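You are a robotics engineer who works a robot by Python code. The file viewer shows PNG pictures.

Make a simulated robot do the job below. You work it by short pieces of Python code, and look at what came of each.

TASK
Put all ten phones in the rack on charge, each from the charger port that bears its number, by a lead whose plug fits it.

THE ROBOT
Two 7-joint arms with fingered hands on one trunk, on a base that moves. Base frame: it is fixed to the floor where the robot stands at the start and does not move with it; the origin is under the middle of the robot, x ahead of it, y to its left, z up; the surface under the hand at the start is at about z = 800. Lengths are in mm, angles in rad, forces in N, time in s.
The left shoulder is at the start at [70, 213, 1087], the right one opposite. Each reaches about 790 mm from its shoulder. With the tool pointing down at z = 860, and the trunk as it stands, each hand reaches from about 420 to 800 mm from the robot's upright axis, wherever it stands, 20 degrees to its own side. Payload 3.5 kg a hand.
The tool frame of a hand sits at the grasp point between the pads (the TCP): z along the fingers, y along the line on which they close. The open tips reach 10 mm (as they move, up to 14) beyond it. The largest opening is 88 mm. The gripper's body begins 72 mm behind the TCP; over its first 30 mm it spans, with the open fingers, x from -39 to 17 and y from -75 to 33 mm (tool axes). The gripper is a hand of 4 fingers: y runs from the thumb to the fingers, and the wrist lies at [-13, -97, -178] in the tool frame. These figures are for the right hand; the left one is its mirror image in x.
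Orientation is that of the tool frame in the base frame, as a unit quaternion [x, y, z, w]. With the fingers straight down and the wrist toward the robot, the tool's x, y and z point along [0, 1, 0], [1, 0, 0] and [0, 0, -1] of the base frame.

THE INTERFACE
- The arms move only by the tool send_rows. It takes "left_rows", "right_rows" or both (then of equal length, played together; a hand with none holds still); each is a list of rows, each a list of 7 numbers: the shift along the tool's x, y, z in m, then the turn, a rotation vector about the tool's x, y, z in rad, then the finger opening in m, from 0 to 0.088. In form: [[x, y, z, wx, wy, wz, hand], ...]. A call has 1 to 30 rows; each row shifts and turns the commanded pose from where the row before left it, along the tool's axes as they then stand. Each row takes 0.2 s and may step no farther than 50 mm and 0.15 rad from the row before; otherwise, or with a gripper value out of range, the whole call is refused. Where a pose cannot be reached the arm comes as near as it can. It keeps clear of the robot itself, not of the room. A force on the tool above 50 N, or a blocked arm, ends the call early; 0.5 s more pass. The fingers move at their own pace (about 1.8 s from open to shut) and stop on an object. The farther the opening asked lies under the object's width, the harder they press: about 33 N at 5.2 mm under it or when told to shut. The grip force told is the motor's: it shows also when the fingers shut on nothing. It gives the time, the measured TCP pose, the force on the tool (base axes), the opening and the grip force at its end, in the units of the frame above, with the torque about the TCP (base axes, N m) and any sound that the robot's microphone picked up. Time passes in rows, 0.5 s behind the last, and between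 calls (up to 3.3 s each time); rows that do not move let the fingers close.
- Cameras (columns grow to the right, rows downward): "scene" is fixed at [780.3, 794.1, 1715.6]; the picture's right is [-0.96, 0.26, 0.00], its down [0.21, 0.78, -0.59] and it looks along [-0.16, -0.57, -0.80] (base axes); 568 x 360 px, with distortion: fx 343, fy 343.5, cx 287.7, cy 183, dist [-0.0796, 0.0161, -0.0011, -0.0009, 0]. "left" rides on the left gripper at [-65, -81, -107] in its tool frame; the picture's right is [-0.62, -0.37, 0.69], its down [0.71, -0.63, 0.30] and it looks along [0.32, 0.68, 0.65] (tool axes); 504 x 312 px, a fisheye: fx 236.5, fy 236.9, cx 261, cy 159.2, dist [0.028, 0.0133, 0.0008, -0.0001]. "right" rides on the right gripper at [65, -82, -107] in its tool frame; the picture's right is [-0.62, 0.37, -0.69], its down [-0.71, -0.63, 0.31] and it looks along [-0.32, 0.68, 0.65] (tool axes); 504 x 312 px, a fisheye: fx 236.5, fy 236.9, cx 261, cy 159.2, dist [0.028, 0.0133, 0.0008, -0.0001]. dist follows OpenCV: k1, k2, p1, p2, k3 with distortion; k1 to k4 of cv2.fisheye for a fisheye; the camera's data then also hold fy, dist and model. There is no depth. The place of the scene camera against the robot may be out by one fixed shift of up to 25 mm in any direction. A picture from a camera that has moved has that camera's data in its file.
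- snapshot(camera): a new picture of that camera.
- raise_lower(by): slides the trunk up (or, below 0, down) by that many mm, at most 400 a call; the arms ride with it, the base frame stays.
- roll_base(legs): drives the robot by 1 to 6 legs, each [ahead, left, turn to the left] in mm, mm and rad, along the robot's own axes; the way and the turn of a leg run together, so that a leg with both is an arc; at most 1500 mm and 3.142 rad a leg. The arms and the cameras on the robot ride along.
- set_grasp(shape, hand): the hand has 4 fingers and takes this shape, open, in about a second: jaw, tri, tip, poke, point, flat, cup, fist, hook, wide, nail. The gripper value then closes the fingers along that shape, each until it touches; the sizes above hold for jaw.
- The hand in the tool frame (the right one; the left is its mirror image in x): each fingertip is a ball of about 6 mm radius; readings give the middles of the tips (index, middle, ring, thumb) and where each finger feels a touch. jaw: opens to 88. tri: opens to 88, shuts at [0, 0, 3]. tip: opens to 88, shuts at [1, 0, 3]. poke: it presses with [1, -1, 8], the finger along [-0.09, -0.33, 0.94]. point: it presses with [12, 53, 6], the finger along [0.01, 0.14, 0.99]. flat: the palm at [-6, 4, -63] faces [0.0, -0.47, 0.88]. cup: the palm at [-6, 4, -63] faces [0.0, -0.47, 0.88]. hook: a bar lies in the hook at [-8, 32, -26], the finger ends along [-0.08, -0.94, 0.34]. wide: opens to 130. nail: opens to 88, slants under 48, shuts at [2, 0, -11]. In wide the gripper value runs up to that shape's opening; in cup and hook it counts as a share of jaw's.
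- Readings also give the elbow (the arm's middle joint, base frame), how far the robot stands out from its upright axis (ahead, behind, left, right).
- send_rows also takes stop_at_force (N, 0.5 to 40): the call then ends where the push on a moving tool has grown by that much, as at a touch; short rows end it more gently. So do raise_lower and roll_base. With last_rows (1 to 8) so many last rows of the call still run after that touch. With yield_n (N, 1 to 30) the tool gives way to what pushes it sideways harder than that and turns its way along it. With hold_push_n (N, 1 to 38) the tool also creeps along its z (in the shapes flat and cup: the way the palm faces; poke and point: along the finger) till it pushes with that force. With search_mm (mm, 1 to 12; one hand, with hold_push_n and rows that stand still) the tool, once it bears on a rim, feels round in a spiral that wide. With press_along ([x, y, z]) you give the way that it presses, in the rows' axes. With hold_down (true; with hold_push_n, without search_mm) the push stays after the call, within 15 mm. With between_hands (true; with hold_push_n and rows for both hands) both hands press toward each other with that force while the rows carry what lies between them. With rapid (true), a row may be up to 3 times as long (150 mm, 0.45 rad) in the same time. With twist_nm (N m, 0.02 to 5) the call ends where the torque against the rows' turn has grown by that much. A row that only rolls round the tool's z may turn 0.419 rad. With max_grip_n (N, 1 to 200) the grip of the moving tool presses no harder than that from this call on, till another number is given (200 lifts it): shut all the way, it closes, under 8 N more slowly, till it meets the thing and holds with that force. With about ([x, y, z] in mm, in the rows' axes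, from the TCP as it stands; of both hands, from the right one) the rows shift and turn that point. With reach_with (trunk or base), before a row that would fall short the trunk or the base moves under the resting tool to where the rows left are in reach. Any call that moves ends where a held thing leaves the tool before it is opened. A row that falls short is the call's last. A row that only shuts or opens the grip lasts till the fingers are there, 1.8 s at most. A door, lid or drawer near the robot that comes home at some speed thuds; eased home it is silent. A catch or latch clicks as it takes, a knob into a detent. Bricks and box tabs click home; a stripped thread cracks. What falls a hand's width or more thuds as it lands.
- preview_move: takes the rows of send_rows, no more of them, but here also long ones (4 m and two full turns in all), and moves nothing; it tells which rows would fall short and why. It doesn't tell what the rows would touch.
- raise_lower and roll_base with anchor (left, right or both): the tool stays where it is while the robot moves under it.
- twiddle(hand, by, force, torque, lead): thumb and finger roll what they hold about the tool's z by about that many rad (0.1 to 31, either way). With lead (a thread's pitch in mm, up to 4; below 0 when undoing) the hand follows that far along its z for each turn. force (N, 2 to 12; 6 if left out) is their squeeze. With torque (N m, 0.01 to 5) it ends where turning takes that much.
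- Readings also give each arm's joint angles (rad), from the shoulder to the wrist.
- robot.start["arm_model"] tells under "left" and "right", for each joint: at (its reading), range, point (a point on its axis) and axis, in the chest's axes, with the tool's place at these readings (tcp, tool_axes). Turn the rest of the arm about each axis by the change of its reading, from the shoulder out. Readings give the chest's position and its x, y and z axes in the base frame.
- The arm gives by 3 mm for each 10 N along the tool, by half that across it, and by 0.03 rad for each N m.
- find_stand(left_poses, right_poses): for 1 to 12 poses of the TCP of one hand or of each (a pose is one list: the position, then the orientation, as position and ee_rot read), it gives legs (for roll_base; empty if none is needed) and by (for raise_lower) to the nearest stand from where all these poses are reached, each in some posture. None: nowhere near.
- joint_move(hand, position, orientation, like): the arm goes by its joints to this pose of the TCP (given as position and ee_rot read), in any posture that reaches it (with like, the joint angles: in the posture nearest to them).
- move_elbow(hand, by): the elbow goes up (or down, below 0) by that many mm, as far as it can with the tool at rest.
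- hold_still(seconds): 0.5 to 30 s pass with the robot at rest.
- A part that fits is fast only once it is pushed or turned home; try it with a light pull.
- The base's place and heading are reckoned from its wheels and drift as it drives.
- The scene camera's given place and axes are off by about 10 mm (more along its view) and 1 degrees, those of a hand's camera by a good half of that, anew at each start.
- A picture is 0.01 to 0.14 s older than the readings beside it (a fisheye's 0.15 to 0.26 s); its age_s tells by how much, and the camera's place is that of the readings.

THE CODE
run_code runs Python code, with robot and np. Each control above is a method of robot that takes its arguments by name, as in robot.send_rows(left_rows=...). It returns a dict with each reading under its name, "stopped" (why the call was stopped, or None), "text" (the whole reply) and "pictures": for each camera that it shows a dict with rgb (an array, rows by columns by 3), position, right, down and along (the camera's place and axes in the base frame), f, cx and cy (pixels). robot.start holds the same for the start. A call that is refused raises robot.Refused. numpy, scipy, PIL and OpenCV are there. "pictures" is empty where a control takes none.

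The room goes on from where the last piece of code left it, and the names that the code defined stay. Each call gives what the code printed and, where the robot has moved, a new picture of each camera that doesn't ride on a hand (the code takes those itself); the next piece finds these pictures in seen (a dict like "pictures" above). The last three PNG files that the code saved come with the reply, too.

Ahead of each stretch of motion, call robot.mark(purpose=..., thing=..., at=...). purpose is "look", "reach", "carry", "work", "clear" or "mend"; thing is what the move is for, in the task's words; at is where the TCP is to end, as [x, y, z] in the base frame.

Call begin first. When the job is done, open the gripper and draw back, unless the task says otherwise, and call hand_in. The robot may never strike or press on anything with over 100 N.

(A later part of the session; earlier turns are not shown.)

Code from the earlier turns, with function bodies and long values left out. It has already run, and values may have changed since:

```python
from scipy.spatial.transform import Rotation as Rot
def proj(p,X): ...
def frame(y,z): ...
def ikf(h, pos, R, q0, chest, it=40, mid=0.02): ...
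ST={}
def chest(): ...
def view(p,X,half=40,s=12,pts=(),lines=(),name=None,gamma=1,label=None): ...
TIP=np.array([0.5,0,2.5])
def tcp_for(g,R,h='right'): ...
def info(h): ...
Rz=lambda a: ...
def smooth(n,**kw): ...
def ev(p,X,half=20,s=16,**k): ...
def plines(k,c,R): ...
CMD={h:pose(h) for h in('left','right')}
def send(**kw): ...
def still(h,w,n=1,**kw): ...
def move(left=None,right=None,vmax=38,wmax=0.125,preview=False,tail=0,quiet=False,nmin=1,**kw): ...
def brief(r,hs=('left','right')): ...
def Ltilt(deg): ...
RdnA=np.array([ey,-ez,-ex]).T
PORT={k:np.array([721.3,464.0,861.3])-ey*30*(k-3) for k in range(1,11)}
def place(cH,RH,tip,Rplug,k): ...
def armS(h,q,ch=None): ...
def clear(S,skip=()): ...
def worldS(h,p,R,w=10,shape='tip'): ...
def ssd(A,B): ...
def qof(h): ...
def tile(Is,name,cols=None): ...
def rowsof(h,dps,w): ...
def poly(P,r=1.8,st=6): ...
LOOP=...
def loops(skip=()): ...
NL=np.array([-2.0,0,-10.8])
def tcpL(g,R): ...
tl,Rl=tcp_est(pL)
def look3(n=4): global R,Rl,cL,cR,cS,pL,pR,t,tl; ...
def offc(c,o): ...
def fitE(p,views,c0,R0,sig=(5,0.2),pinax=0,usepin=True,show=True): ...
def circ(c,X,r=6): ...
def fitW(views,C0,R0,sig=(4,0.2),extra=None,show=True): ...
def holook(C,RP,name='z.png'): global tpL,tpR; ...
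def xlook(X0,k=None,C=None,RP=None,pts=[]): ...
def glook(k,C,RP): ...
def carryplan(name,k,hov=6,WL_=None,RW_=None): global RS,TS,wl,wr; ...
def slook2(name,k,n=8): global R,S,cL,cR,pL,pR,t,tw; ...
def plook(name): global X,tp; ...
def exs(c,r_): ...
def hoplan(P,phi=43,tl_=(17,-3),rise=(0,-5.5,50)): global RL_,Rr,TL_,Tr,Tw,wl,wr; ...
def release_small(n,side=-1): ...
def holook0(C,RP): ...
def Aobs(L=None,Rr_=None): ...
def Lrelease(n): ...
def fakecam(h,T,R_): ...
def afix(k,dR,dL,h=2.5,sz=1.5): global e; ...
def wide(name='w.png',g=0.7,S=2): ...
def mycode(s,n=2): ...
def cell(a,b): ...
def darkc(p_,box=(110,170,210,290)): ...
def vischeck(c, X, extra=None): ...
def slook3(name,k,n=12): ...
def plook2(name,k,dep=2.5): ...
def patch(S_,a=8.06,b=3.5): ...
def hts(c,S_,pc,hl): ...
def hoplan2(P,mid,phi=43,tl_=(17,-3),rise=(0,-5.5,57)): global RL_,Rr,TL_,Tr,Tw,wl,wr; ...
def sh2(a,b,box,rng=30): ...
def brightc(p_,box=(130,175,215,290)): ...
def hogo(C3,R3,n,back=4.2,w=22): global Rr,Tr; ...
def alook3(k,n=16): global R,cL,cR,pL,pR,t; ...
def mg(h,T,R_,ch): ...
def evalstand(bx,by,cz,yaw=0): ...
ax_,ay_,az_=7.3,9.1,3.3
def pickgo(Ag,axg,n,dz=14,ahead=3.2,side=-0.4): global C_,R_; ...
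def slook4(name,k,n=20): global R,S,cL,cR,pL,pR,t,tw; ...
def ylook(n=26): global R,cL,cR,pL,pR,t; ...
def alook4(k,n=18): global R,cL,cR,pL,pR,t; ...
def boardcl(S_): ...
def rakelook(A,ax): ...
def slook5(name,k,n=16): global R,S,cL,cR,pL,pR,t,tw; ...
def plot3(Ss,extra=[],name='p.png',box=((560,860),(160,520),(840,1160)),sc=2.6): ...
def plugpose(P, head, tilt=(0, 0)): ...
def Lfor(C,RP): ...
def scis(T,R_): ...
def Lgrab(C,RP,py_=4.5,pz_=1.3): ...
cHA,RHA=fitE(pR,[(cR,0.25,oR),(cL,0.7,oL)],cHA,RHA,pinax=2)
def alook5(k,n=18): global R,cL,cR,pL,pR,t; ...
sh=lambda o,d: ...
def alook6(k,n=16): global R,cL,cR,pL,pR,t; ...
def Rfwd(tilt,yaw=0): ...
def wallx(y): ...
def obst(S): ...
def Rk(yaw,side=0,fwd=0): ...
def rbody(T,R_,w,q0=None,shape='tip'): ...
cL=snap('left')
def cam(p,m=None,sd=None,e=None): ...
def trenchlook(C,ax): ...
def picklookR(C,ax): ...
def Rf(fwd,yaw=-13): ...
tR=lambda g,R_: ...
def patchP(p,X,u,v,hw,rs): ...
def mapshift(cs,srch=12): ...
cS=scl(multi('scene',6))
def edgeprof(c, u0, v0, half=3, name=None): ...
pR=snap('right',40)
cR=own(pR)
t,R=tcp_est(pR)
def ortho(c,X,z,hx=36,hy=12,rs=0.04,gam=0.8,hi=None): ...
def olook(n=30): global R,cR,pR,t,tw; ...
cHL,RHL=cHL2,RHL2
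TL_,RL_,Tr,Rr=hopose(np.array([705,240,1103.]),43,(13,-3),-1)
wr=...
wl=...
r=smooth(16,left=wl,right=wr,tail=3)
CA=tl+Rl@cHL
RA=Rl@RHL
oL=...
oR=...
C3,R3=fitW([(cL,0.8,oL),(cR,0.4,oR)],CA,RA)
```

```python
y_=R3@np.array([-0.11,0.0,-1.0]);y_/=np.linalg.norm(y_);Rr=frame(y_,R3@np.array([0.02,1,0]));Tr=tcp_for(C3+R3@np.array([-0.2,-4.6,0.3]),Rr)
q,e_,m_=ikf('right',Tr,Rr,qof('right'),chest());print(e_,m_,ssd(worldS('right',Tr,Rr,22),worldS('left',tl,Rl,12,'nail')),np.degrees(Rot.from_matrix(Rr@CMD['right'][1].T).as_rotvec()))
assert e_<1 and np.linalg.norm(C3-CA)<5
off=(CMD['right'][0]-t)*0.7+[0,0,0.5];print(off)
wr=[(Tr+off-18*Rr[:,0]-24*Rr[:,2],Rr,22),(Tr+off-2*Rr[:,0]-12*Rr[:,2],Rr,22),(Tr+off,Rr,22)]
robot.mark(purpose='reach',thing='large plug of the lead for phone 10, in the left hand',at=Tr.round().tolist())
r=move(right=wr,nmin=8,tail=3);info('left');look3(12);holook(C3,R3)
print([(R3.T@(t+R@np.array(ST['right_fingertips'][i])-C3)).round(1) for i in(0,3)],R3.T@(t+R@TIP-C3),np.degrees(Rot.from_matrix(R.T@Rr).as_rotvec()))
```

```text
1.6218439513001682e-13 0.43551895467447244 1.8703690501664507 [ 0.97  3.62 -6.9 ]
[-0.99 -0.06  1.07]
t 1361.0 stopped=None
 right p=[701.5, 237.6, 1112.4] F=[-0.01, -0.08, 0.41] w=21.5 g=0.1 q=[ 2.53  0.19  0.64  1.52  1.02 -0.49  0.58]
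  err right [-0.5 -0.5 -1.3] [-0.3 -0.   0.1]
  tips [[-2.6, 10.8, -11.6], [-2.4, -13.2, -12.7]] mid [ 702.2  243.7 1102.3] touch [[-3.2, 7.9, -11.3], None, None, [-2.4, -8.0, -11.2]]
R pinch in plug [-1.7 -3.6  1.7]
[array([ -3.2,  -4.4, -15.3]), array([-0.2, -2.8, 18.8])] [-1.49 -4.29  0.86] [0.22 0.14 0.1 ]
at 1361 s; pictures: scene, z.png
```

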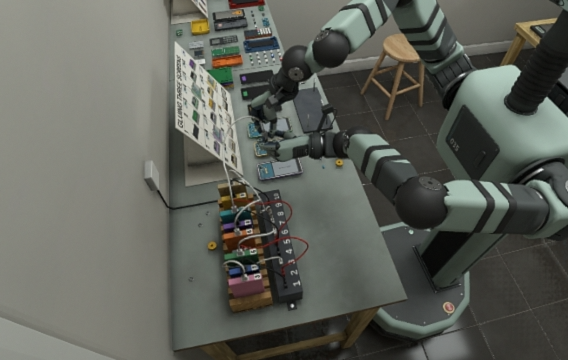

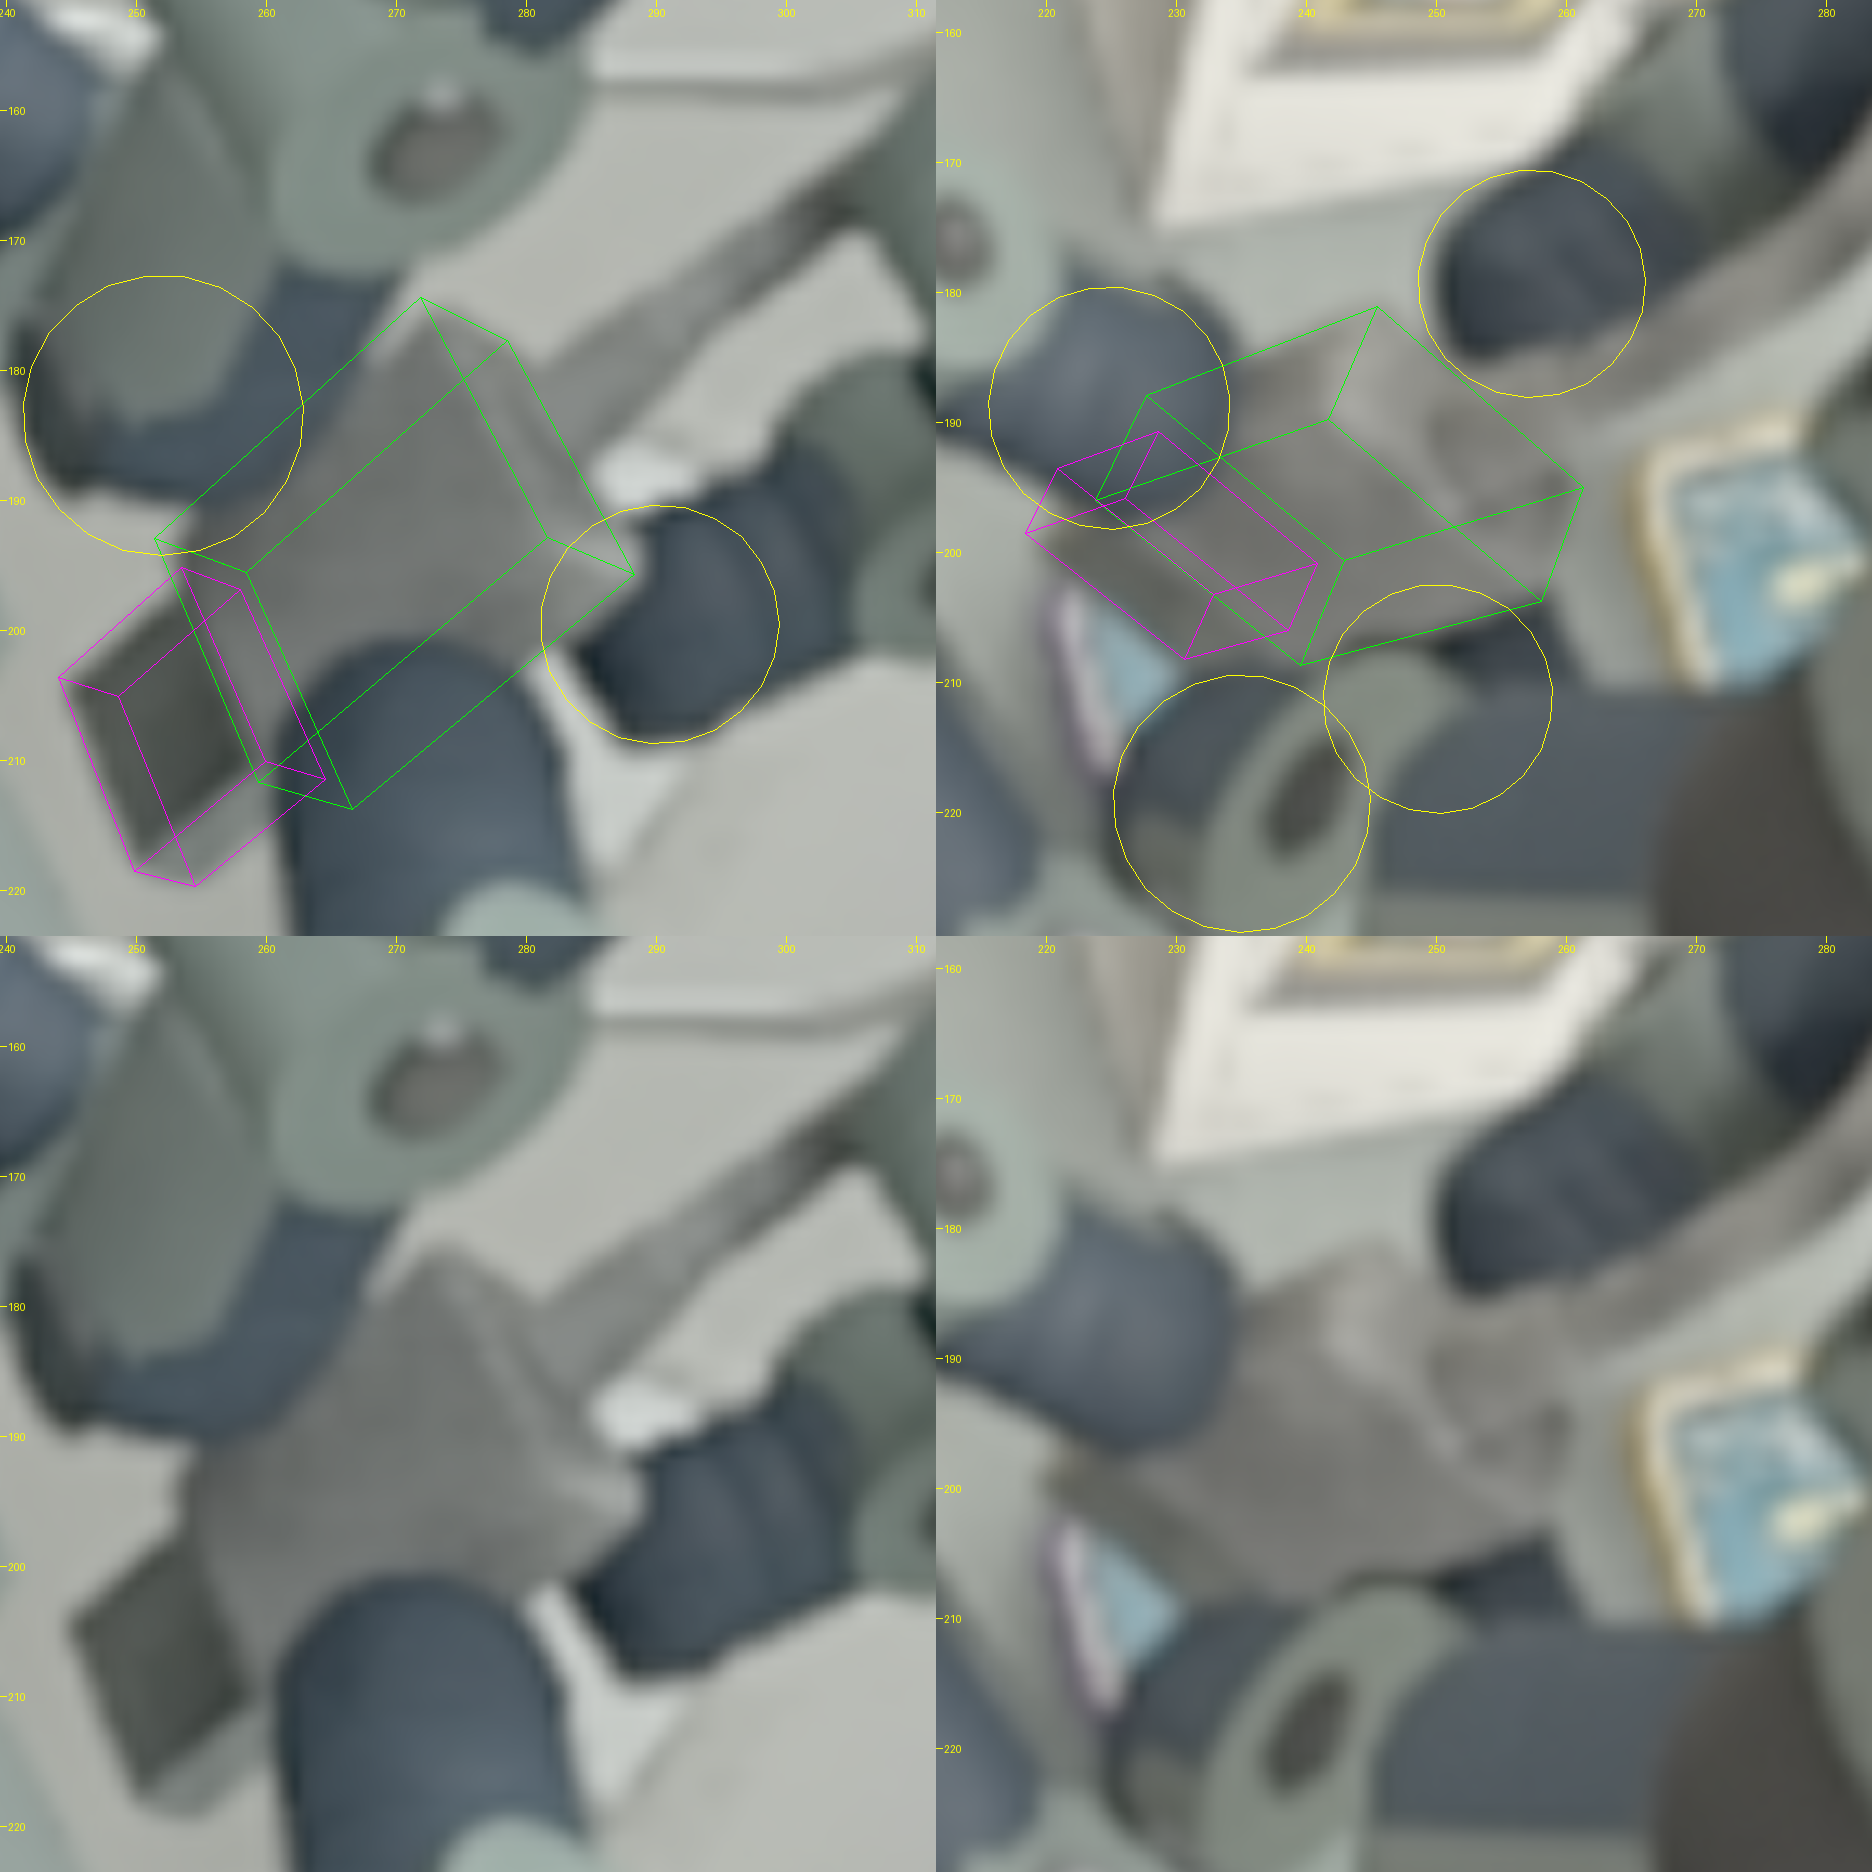

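```python
oR=Aobs({'+b-':(245.7,181.5),'+b+':(241.6,190),'-b+':(258.2,203.6),'+t+':(218.8,199.2)})+[((6,18.5,2.25),(-6,18.5,2.25),(225.5,204.8))]
oL=Aobs({'+b+':(272.5,175.3),'-b+':(282.2,194.2),'-b-':(289,196.2),'+t+':(244.8,204.3),'-t+':(250.3,218),'-t-':(255.8,219.8)})
C4,R4=fitW([(cL,0.8,oL),(cR,0.25,oR)],C3,R3,sig=(2,0.04));cur=R4.T@(t+R@TIP-C4);print(cur)
C3,R3=C4,R4
dv=R3@(np.array([-0.2,-4.6,0.3])-cur);print(dv);assert np.linalg.norm(dv)<3
r=send(right_rows=rowsof('right',[dv*.5,dv*.5,dv*0],22)+rowsof('right',[dv*0]*3,0),max_grip_n=6.5);brief(r,['right','left']);info('right');print(r['right_width']);look3(10);holook(C3,R3)
print([(R3.T@(t+R@np.array(ST['right_fingertips'][i])-C3)).round(1) for i in(0,3)])
```

```text
res [ 0.4  0.1  0.2 -0.7 -0.3 -0.1 -0.2 -0.4  0.2  0.9 -0.6  0.3 -0.1  0.4  0.5  0.1 -0.2 -0.1 -0.3 -0.2  0.3] offs [ 0.7 -0.1 -0.   0.1] 
 d(local) [-0.3  0.2 -0.1] rot(local) [ 0.4 -0.4 -0.1]
[-1.21 -4.44  1.  ]
[1.21 0.09 0.25]
t 1363.3 stopped=None
 right p=[703.8, 237.3, 1113.7] F=[0.32, -0.65, 0.55] w=0.2 g=6.8 q=[ 2.53  0.19  0.63  1.5   1.02 -0.5   0.58]
   touch [[-0.6, 4.6, 3.8], None, None, [0.0, -3.0, 3.1]]
 left p=[711.0, 236.1, 1098.4] F=[-0.17, 0.58, -0.28] w=12.0 g=7.1 q=[ 1.77 -0.1   1.28  1.54  0.65  1.34  0.74]
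   touch [[-2.9, 7.7, -10.8], None, None, [-1.6, -7.9, -11.7]]
  tips [[0.9, 8.2, 3.9], [0.2, -7.3, 3.1]] mid [ 704.7  238.3 1110.4] touch [[-0.6, 4.6, 3.8], None, None, [0.0, -3.0, 3.1]]
0.2
R pinch in plug [ 0.9 -5.3 -1.1]
[array([ 0.4, -5. , -8.8]), array([ 1.4, -5.6,  6.7])]
at 1363 s; pictures: scene, z.png
```

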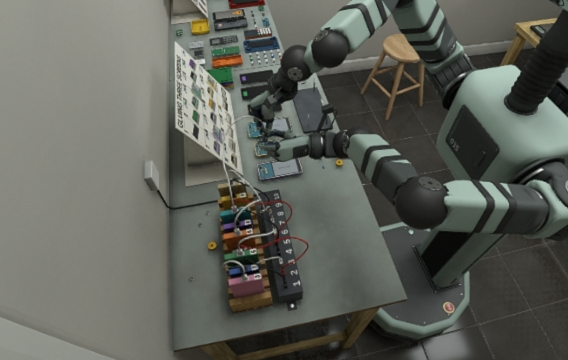

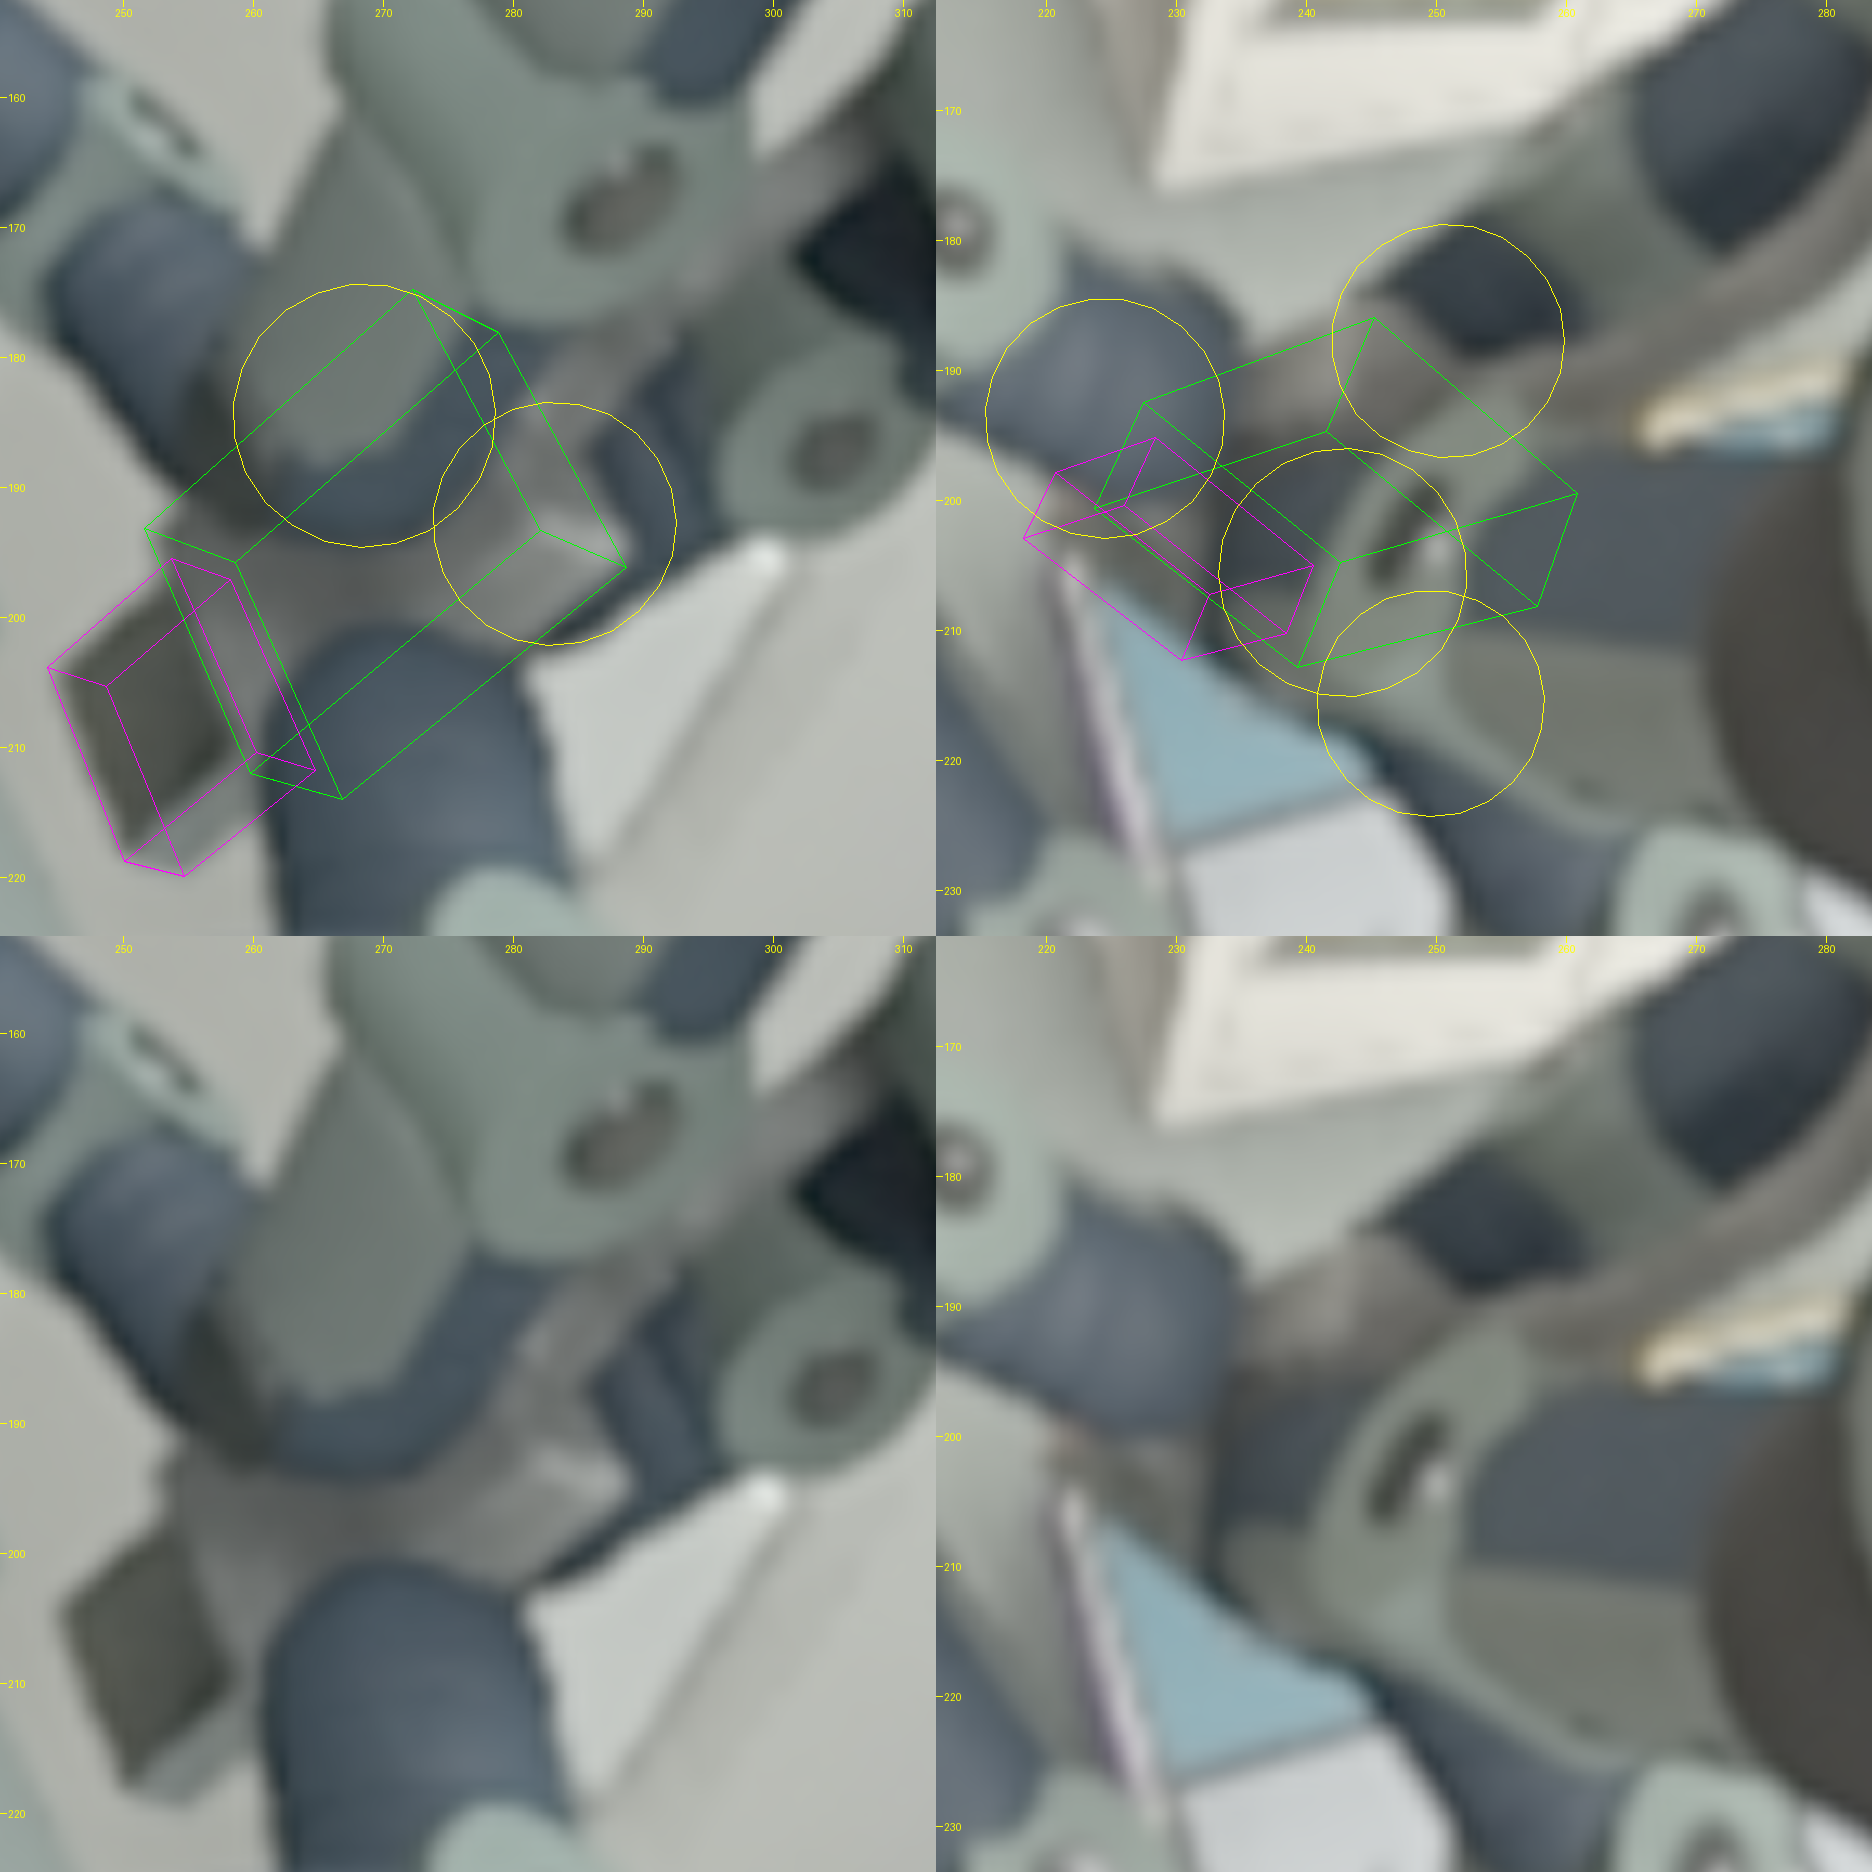

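```python
cHA7,RHA7=cHA.copy(),RHA.copy()
cHA=R.T@(C3-t);RHA=R.T@R3;print(cHA,cHA7,'\n',RHA,'\n',RHA7)
pl0,Rl0=CMD['left'];Rb=Rz(np.radians(-4))@Rl0;pb=pl0+14*Rl0[:,0]-55*Rl0[:,2]+[0,6,0]
robot.mark(purpose='clear',thing='large plug of the lead for phone 10',at=pb.round().tolist())
r=still('left',24,1)
r=move(left=[(pl0+8*Rl0[:,0]-6*Rl0[:,2],Rl0,27),(pl0+13*Rl0[:,0]-30*Rl0[:,2],Rl0,27),(pb,Rb,27)],nmin=5,tail=3,quiet=True);brief(r,['right','left']);info('right');print(r.get('heard'))
look3(14)
tile([ev(cL,t+R@cHA,22,20,lines=plines('A',t+R@cHA,R@RHA)),ev(cR,(238,198),26,17,lines=plines('A',t+R@cHA,R@RHA)),ev(cL,t+R@cHA,22,20),ev(cR,(238,198),26,17)],'z.png',2);wide()
```

```text
[-0.53 -0.57  8.76] [ 0.57 -1.3   6.73] 
 [[ 0.99 -0.02 -0.11]
 [-0.11 -0.01 -0.99]
 [ 0.02  1.   -0.01]] 
 [[ 0.99 -0.07 -0.14]
 [-0.14 -0.03 -0.99]
 [ 0.06  1.   -0.04]]
t 1367.6 stopped=None
 right p=[703.7, 237.8, 1113.5] F=[-0.27, 0.09, -0.13] w=0.2 g=6.6 q=[ 2.53  0.19  0.64  1.5   1.02 -0.5   0.58]
   touch [[0.4, 4.6, 3.9], None, None, [-0.1, -2.8, 2.4]]
 left p=[676.7, 283.3, 1091.9] F=[0.29, -0.08, 0.2] w=26.5 g=0.0 q=[1.81 0.08 1.24 1.86 0.65 1.41 0.79]
  tips [[0.9, 8.2, 3.9], [1.1, -8.1, 2.2]] mid [ 704.7  239.2 1110.8] touch [[0.4, 4.6, 3.9], None, None, [-0.1, -2.8, 2.4]]
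None
at 1386 s; pictures: scene, z.png, w.png
```

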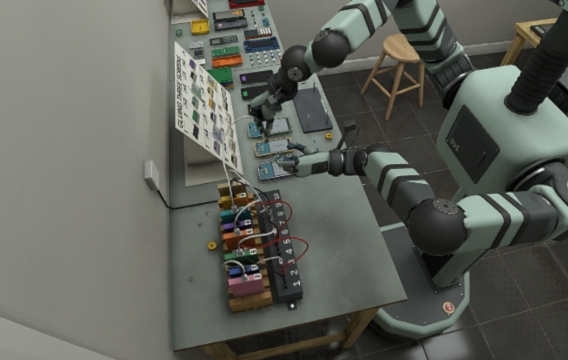

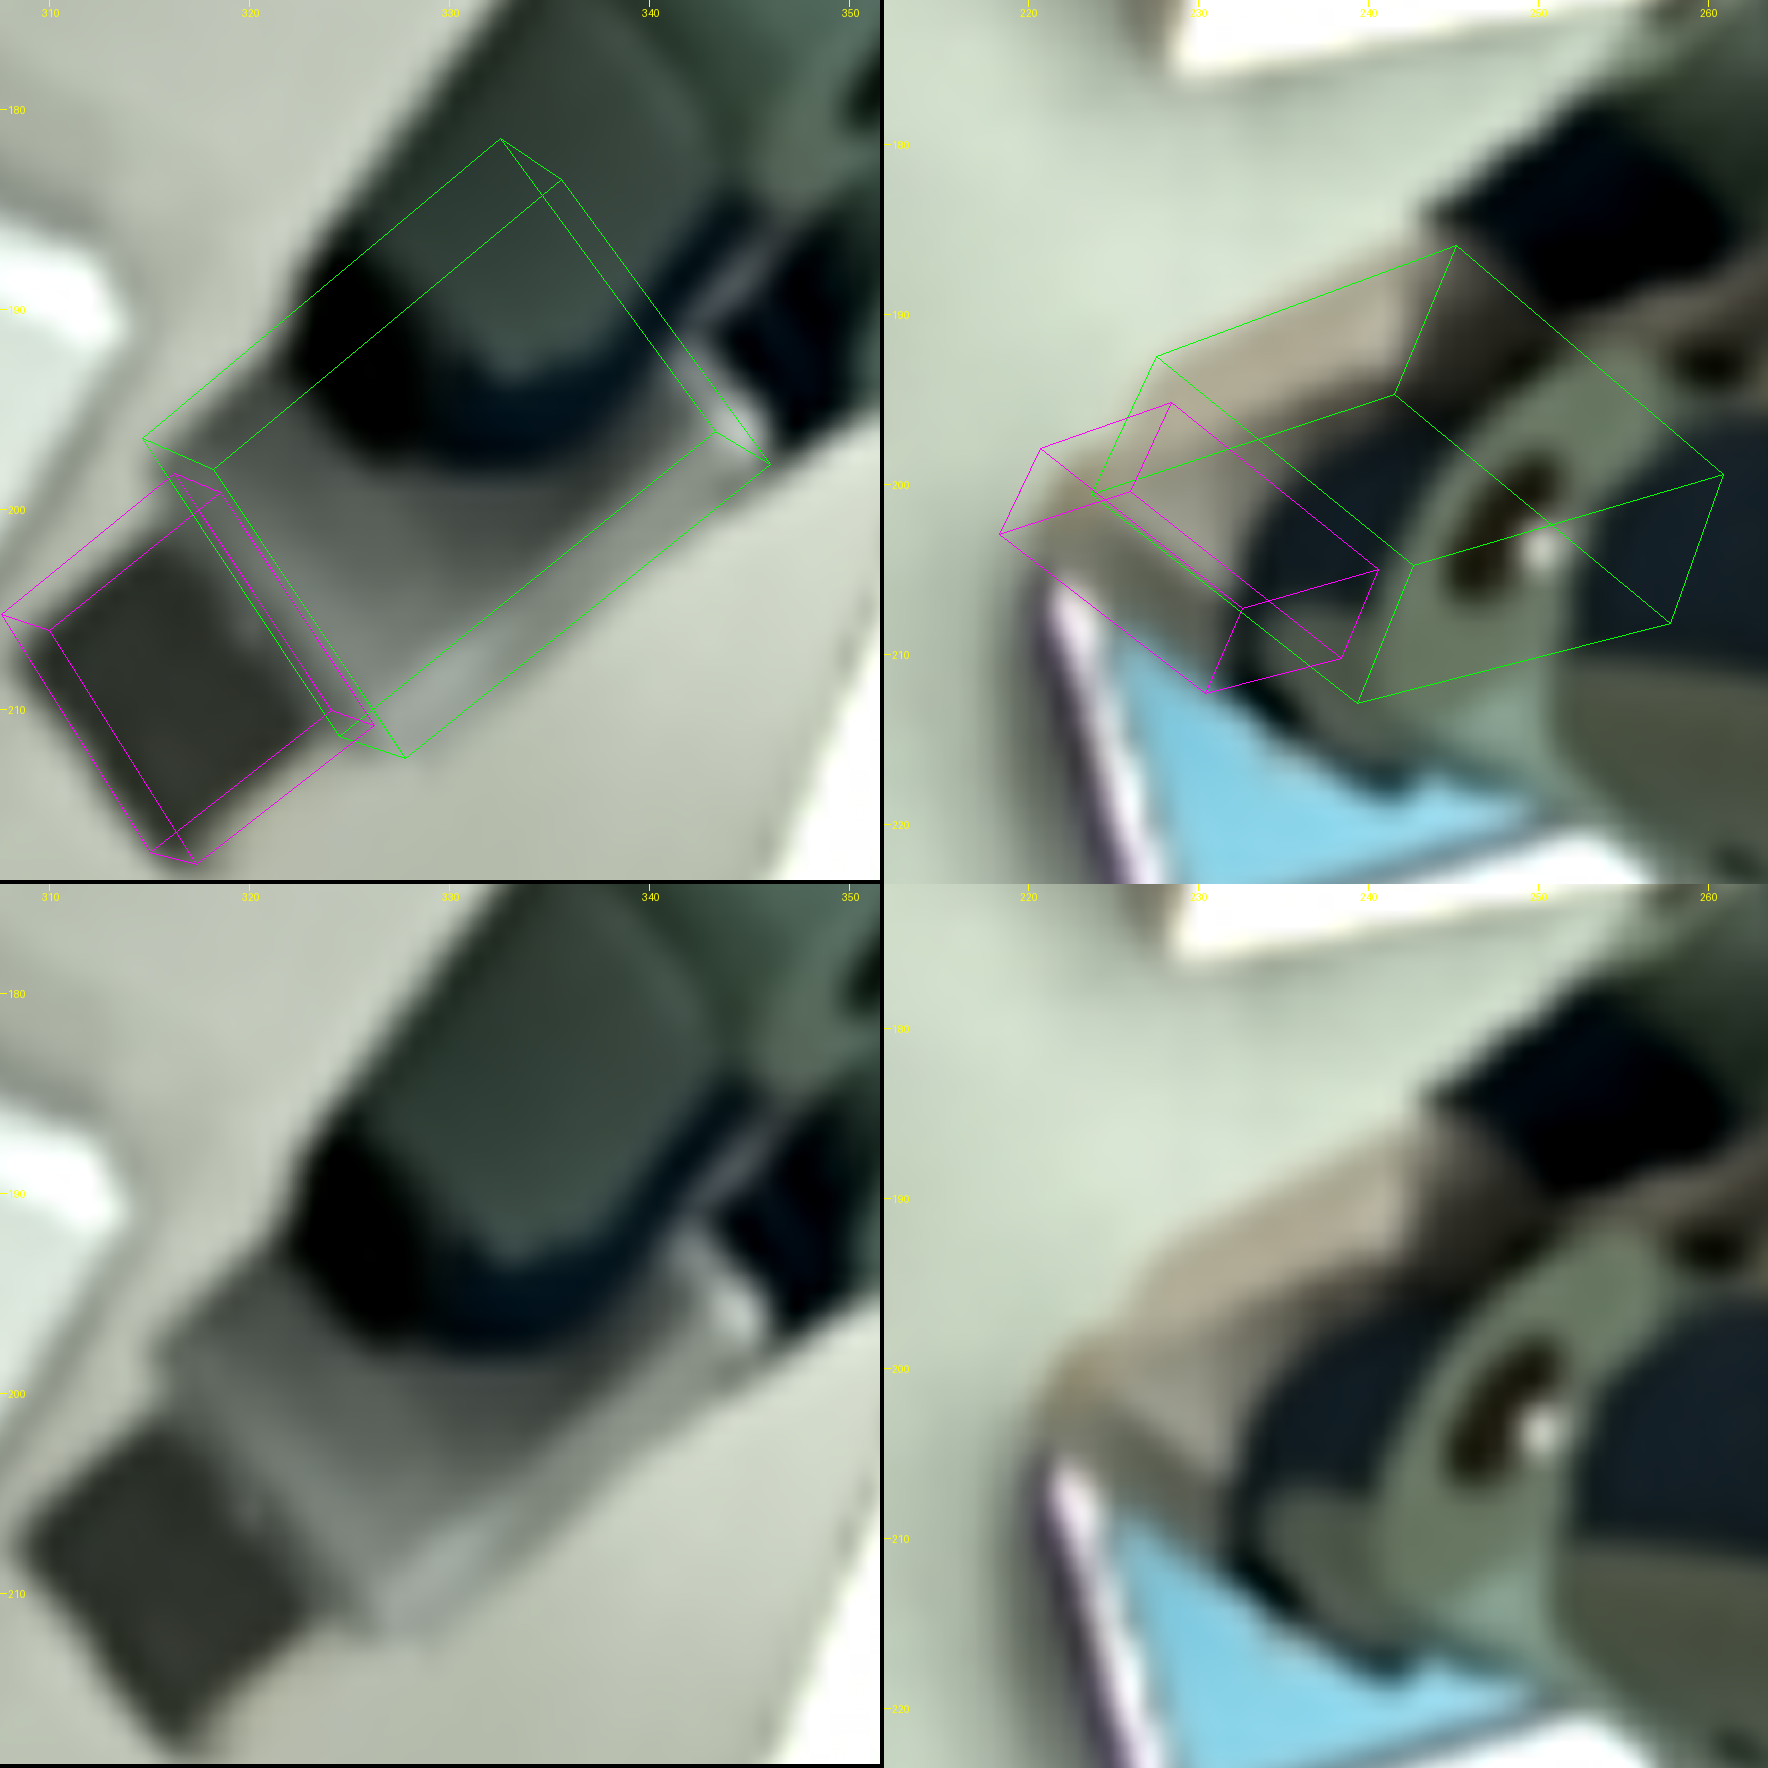

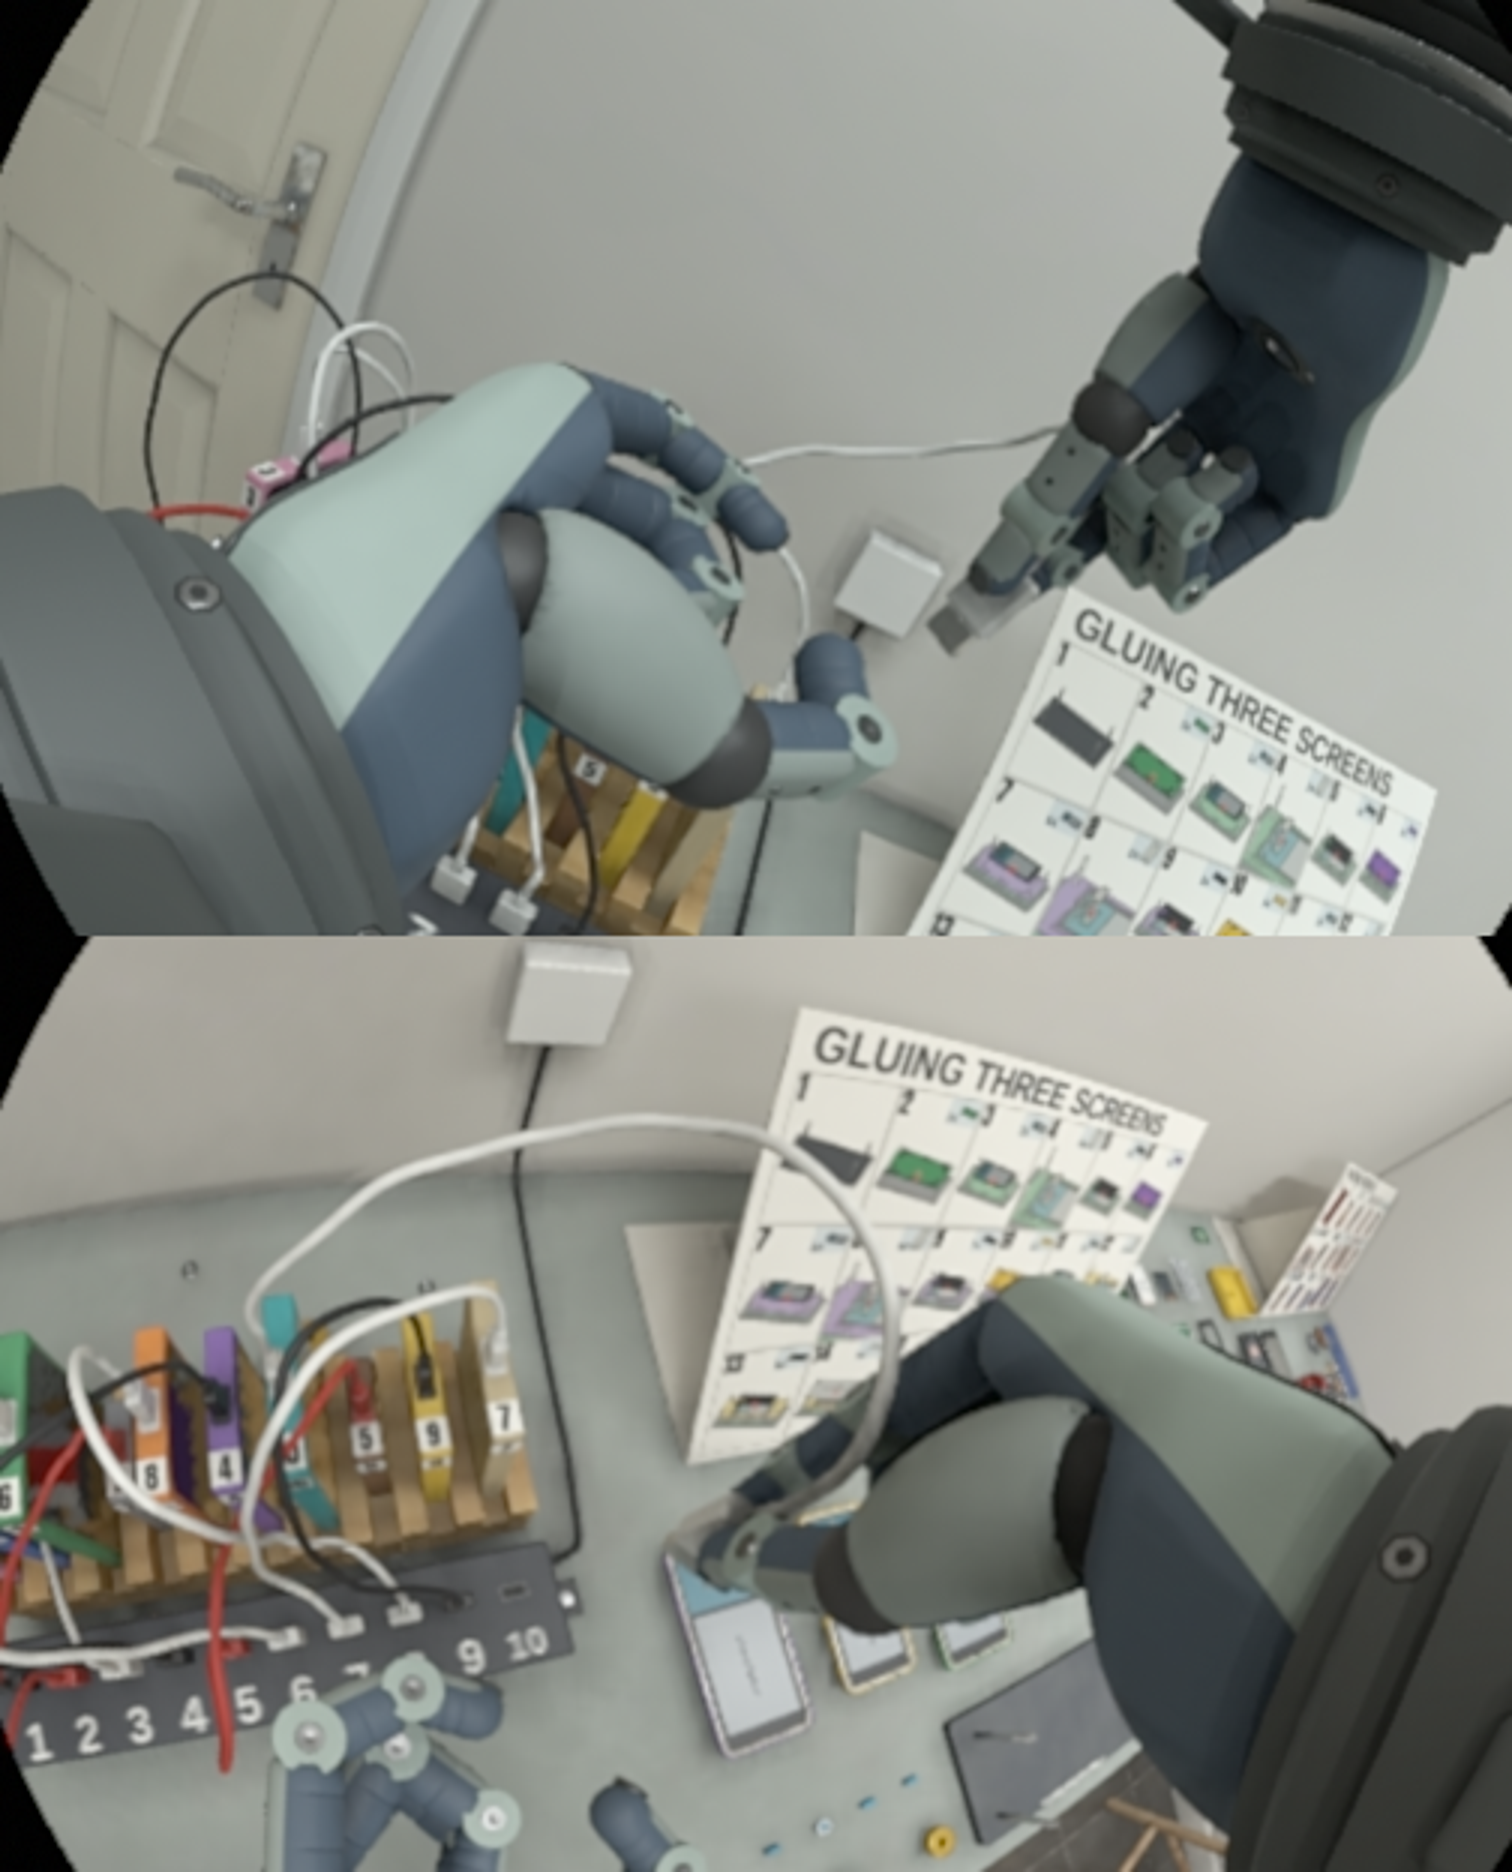

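```python
look3(16)
oR=Aobs({'+b-':(245,185.5),'+b+':(241.3,194.3),'+f-':(227.8,191.8),'+f+':(223.8,200.3),'+t+':(219.3,203.7),'+t-':(221.7,198.5)})+[((6,18.5,2.25),(-6,18.5,2.25),(227,209.7))]
oL=Aobs({'+f+':(314.7,198),'+t+':(307.7,207.3),'-t+':(315.5,218),'-t-':(318,218.7),'-f+':(325.3,212),'-f-':(329,213),'-b-':(346.7,198.5),'-b+':(343.5,197)})
cHA2,RHA2=fitE(pR,[(cR,0.25,oR),(cL,0.7,oL)],cHA,RHA,pinax=2)
tile([ev(cL,t+R@cHA,22,20,lines=plines('A',t+R@cHA2,R@RHA2)),ev(cR,(238,198),26,17,lines=plines('A',t+R@cHA2,R@RHA2))],'z.png',2)
Th,Rh=place(cHA2,RHA2,PORT[10]+[0,0,7],RdnA,'A');print(Th,'\n',Rh,RdnA)
qh=ikf('right',Th,Rh,qof('right'),chest());print(qh);SR=np.vstack([worldS('right',Th,Rh,3),armS('right',qh[0])]);print(clear(SR),{k:round(ssd(SR,poly(v))) for k,v in LOOP.items()})
print('R cam',vischeck(fakecam('right',Th,Rh),PORT[10]+[0,0,3]),fakecam('right',Th,Rh)['position']-PORT[10])
for g_,yw,ti in [((612,322,862),28,55),((612,328,870),28,55),((620,335,875),25,55),((630,350,880),20,55),((610,300,862),35,55),((640,380,880),10,50),((620,360,870),15,55),((625,320,880),30,50)]:
    R_=Rz(np.radians(yw))@Ltilt(ti);T_=tcpL(g_,R_);c=fakecam('left',T_,R_);q,e_,m_=ikf('left',T_,R_,qof('left'),chest());SL=np.vstack([worldS('left',T_,R_,19,'nail'),armS('left',q)])
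    print(g_,yw,ti,vischeck(c,PORT[10]+[0,0,4],SR),(c['position']-PORT[10]).round(),round(ssd(SL,SR)),clear(SL),round(ssd(SL,loops())),round(e_,1),round(m_,2))
plot3([(worldS('right',Th,Rh,3),(0,0,255))],box=((540,860),(160,480),(820,1160)))
```

```text
res [-0.2  0.2  0.1 -0.5  0.2  1.   0.7  0.1 -0.4 -0.4 -0.4 -0.2  0.2  0.6 -0.1  0.3 -0.5  0.2  0.4  0.   0.4 -0.  -0.  -0.6  0.2 -0.7 -0.1 -0.1 -0.3] offs [-0.1  0.   0.4 -0.1] 
 c [-0.8  0.3  9.5] axis [-0.05 -0.02  1.  ] wide [ 0.99 -0.1   0.05] pinch in plug [ 1.5 -6.5 -0.2]
[718.94 259.75 896.27] 
 [[ 0.14  0.99  0.03]
 [ 0.99 -0.14  0.04]
 [ 0.05  0.02 -1.  ]] [[ 0.04 -0.   -1.  ]
 [ 1.   -0.    0.04]
 [ 0.   -1.    0.  ]]
(array([2.13, 0.19, 0.47, 1.69, 0.51, 0.23, 0.  ]), np.float64(1.1718571004216928e-13), np.float64(0.5933660499488627))
(np.float64(15.4), 'A9') {5: 29, 2: 130, 3: 180, 1: 213, 6: 112, 4: 126, 8: 53, 9: 22, 7: 61}
R cam ([20.4], 176, array([223., 207.])) [-80.26  69.41 143.25]
(612, 322, 862) 28 55 ([28.8, 15.4], 241, array([333., 120.])) [-205.   69.  112.] 91 (np.float64(35.2), 'charger') 82 0.0 0.35
(612, 328, 870) 28 55 ([28.3, 14.9], 247, array([336., 128.])) [-205.   75.  120.] 86 (np.float64(36.8), 'charger') 76 0.0 0.36
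(620, 335, 875) 25 55 ([27.1, 14.5], 246, array([337., 134.])) [-196.   88.  125.] 81 (np.float64(30.7), 'charger') 64 0.0 0.35
(630, 350, 880) 20 55 ([25.0, 14.4], 249, array([342., 141.])) [-185.  111.  130.] 74 (np.float64(24.0), 'charger') 50 0.0 0.35
(610, 300, 862) 35 55 ([35.1, 15.1], 236, array([325., 121.])) [-207.   36.  112.] 85 (np.float64(38.0), 'charger') 86 0.0 0.41
(640, 380, 880) 10 50 ([21.5, 15.0], 258, array([355., 127.])) [-168.  147.  133.] 77 (np.float64(16.6), 'charger') 39 0.0 0.35
(620, 360, 870) 15 55 ([24.6, 15.8], 259, array([340., 123.])) [-193.  129.  120.] 90 (np.float64(28.3), 'charger') 62 0.0 0.35
(625, 320, 880) 30 50 ([28.5, 12.8], 234, array([335., 137.])) [-187.   55.  133.] 65 (np.float64(27.5), 'charger') 60 0.0 0.51
at 1409 s; pictures: z.png, p.png
```

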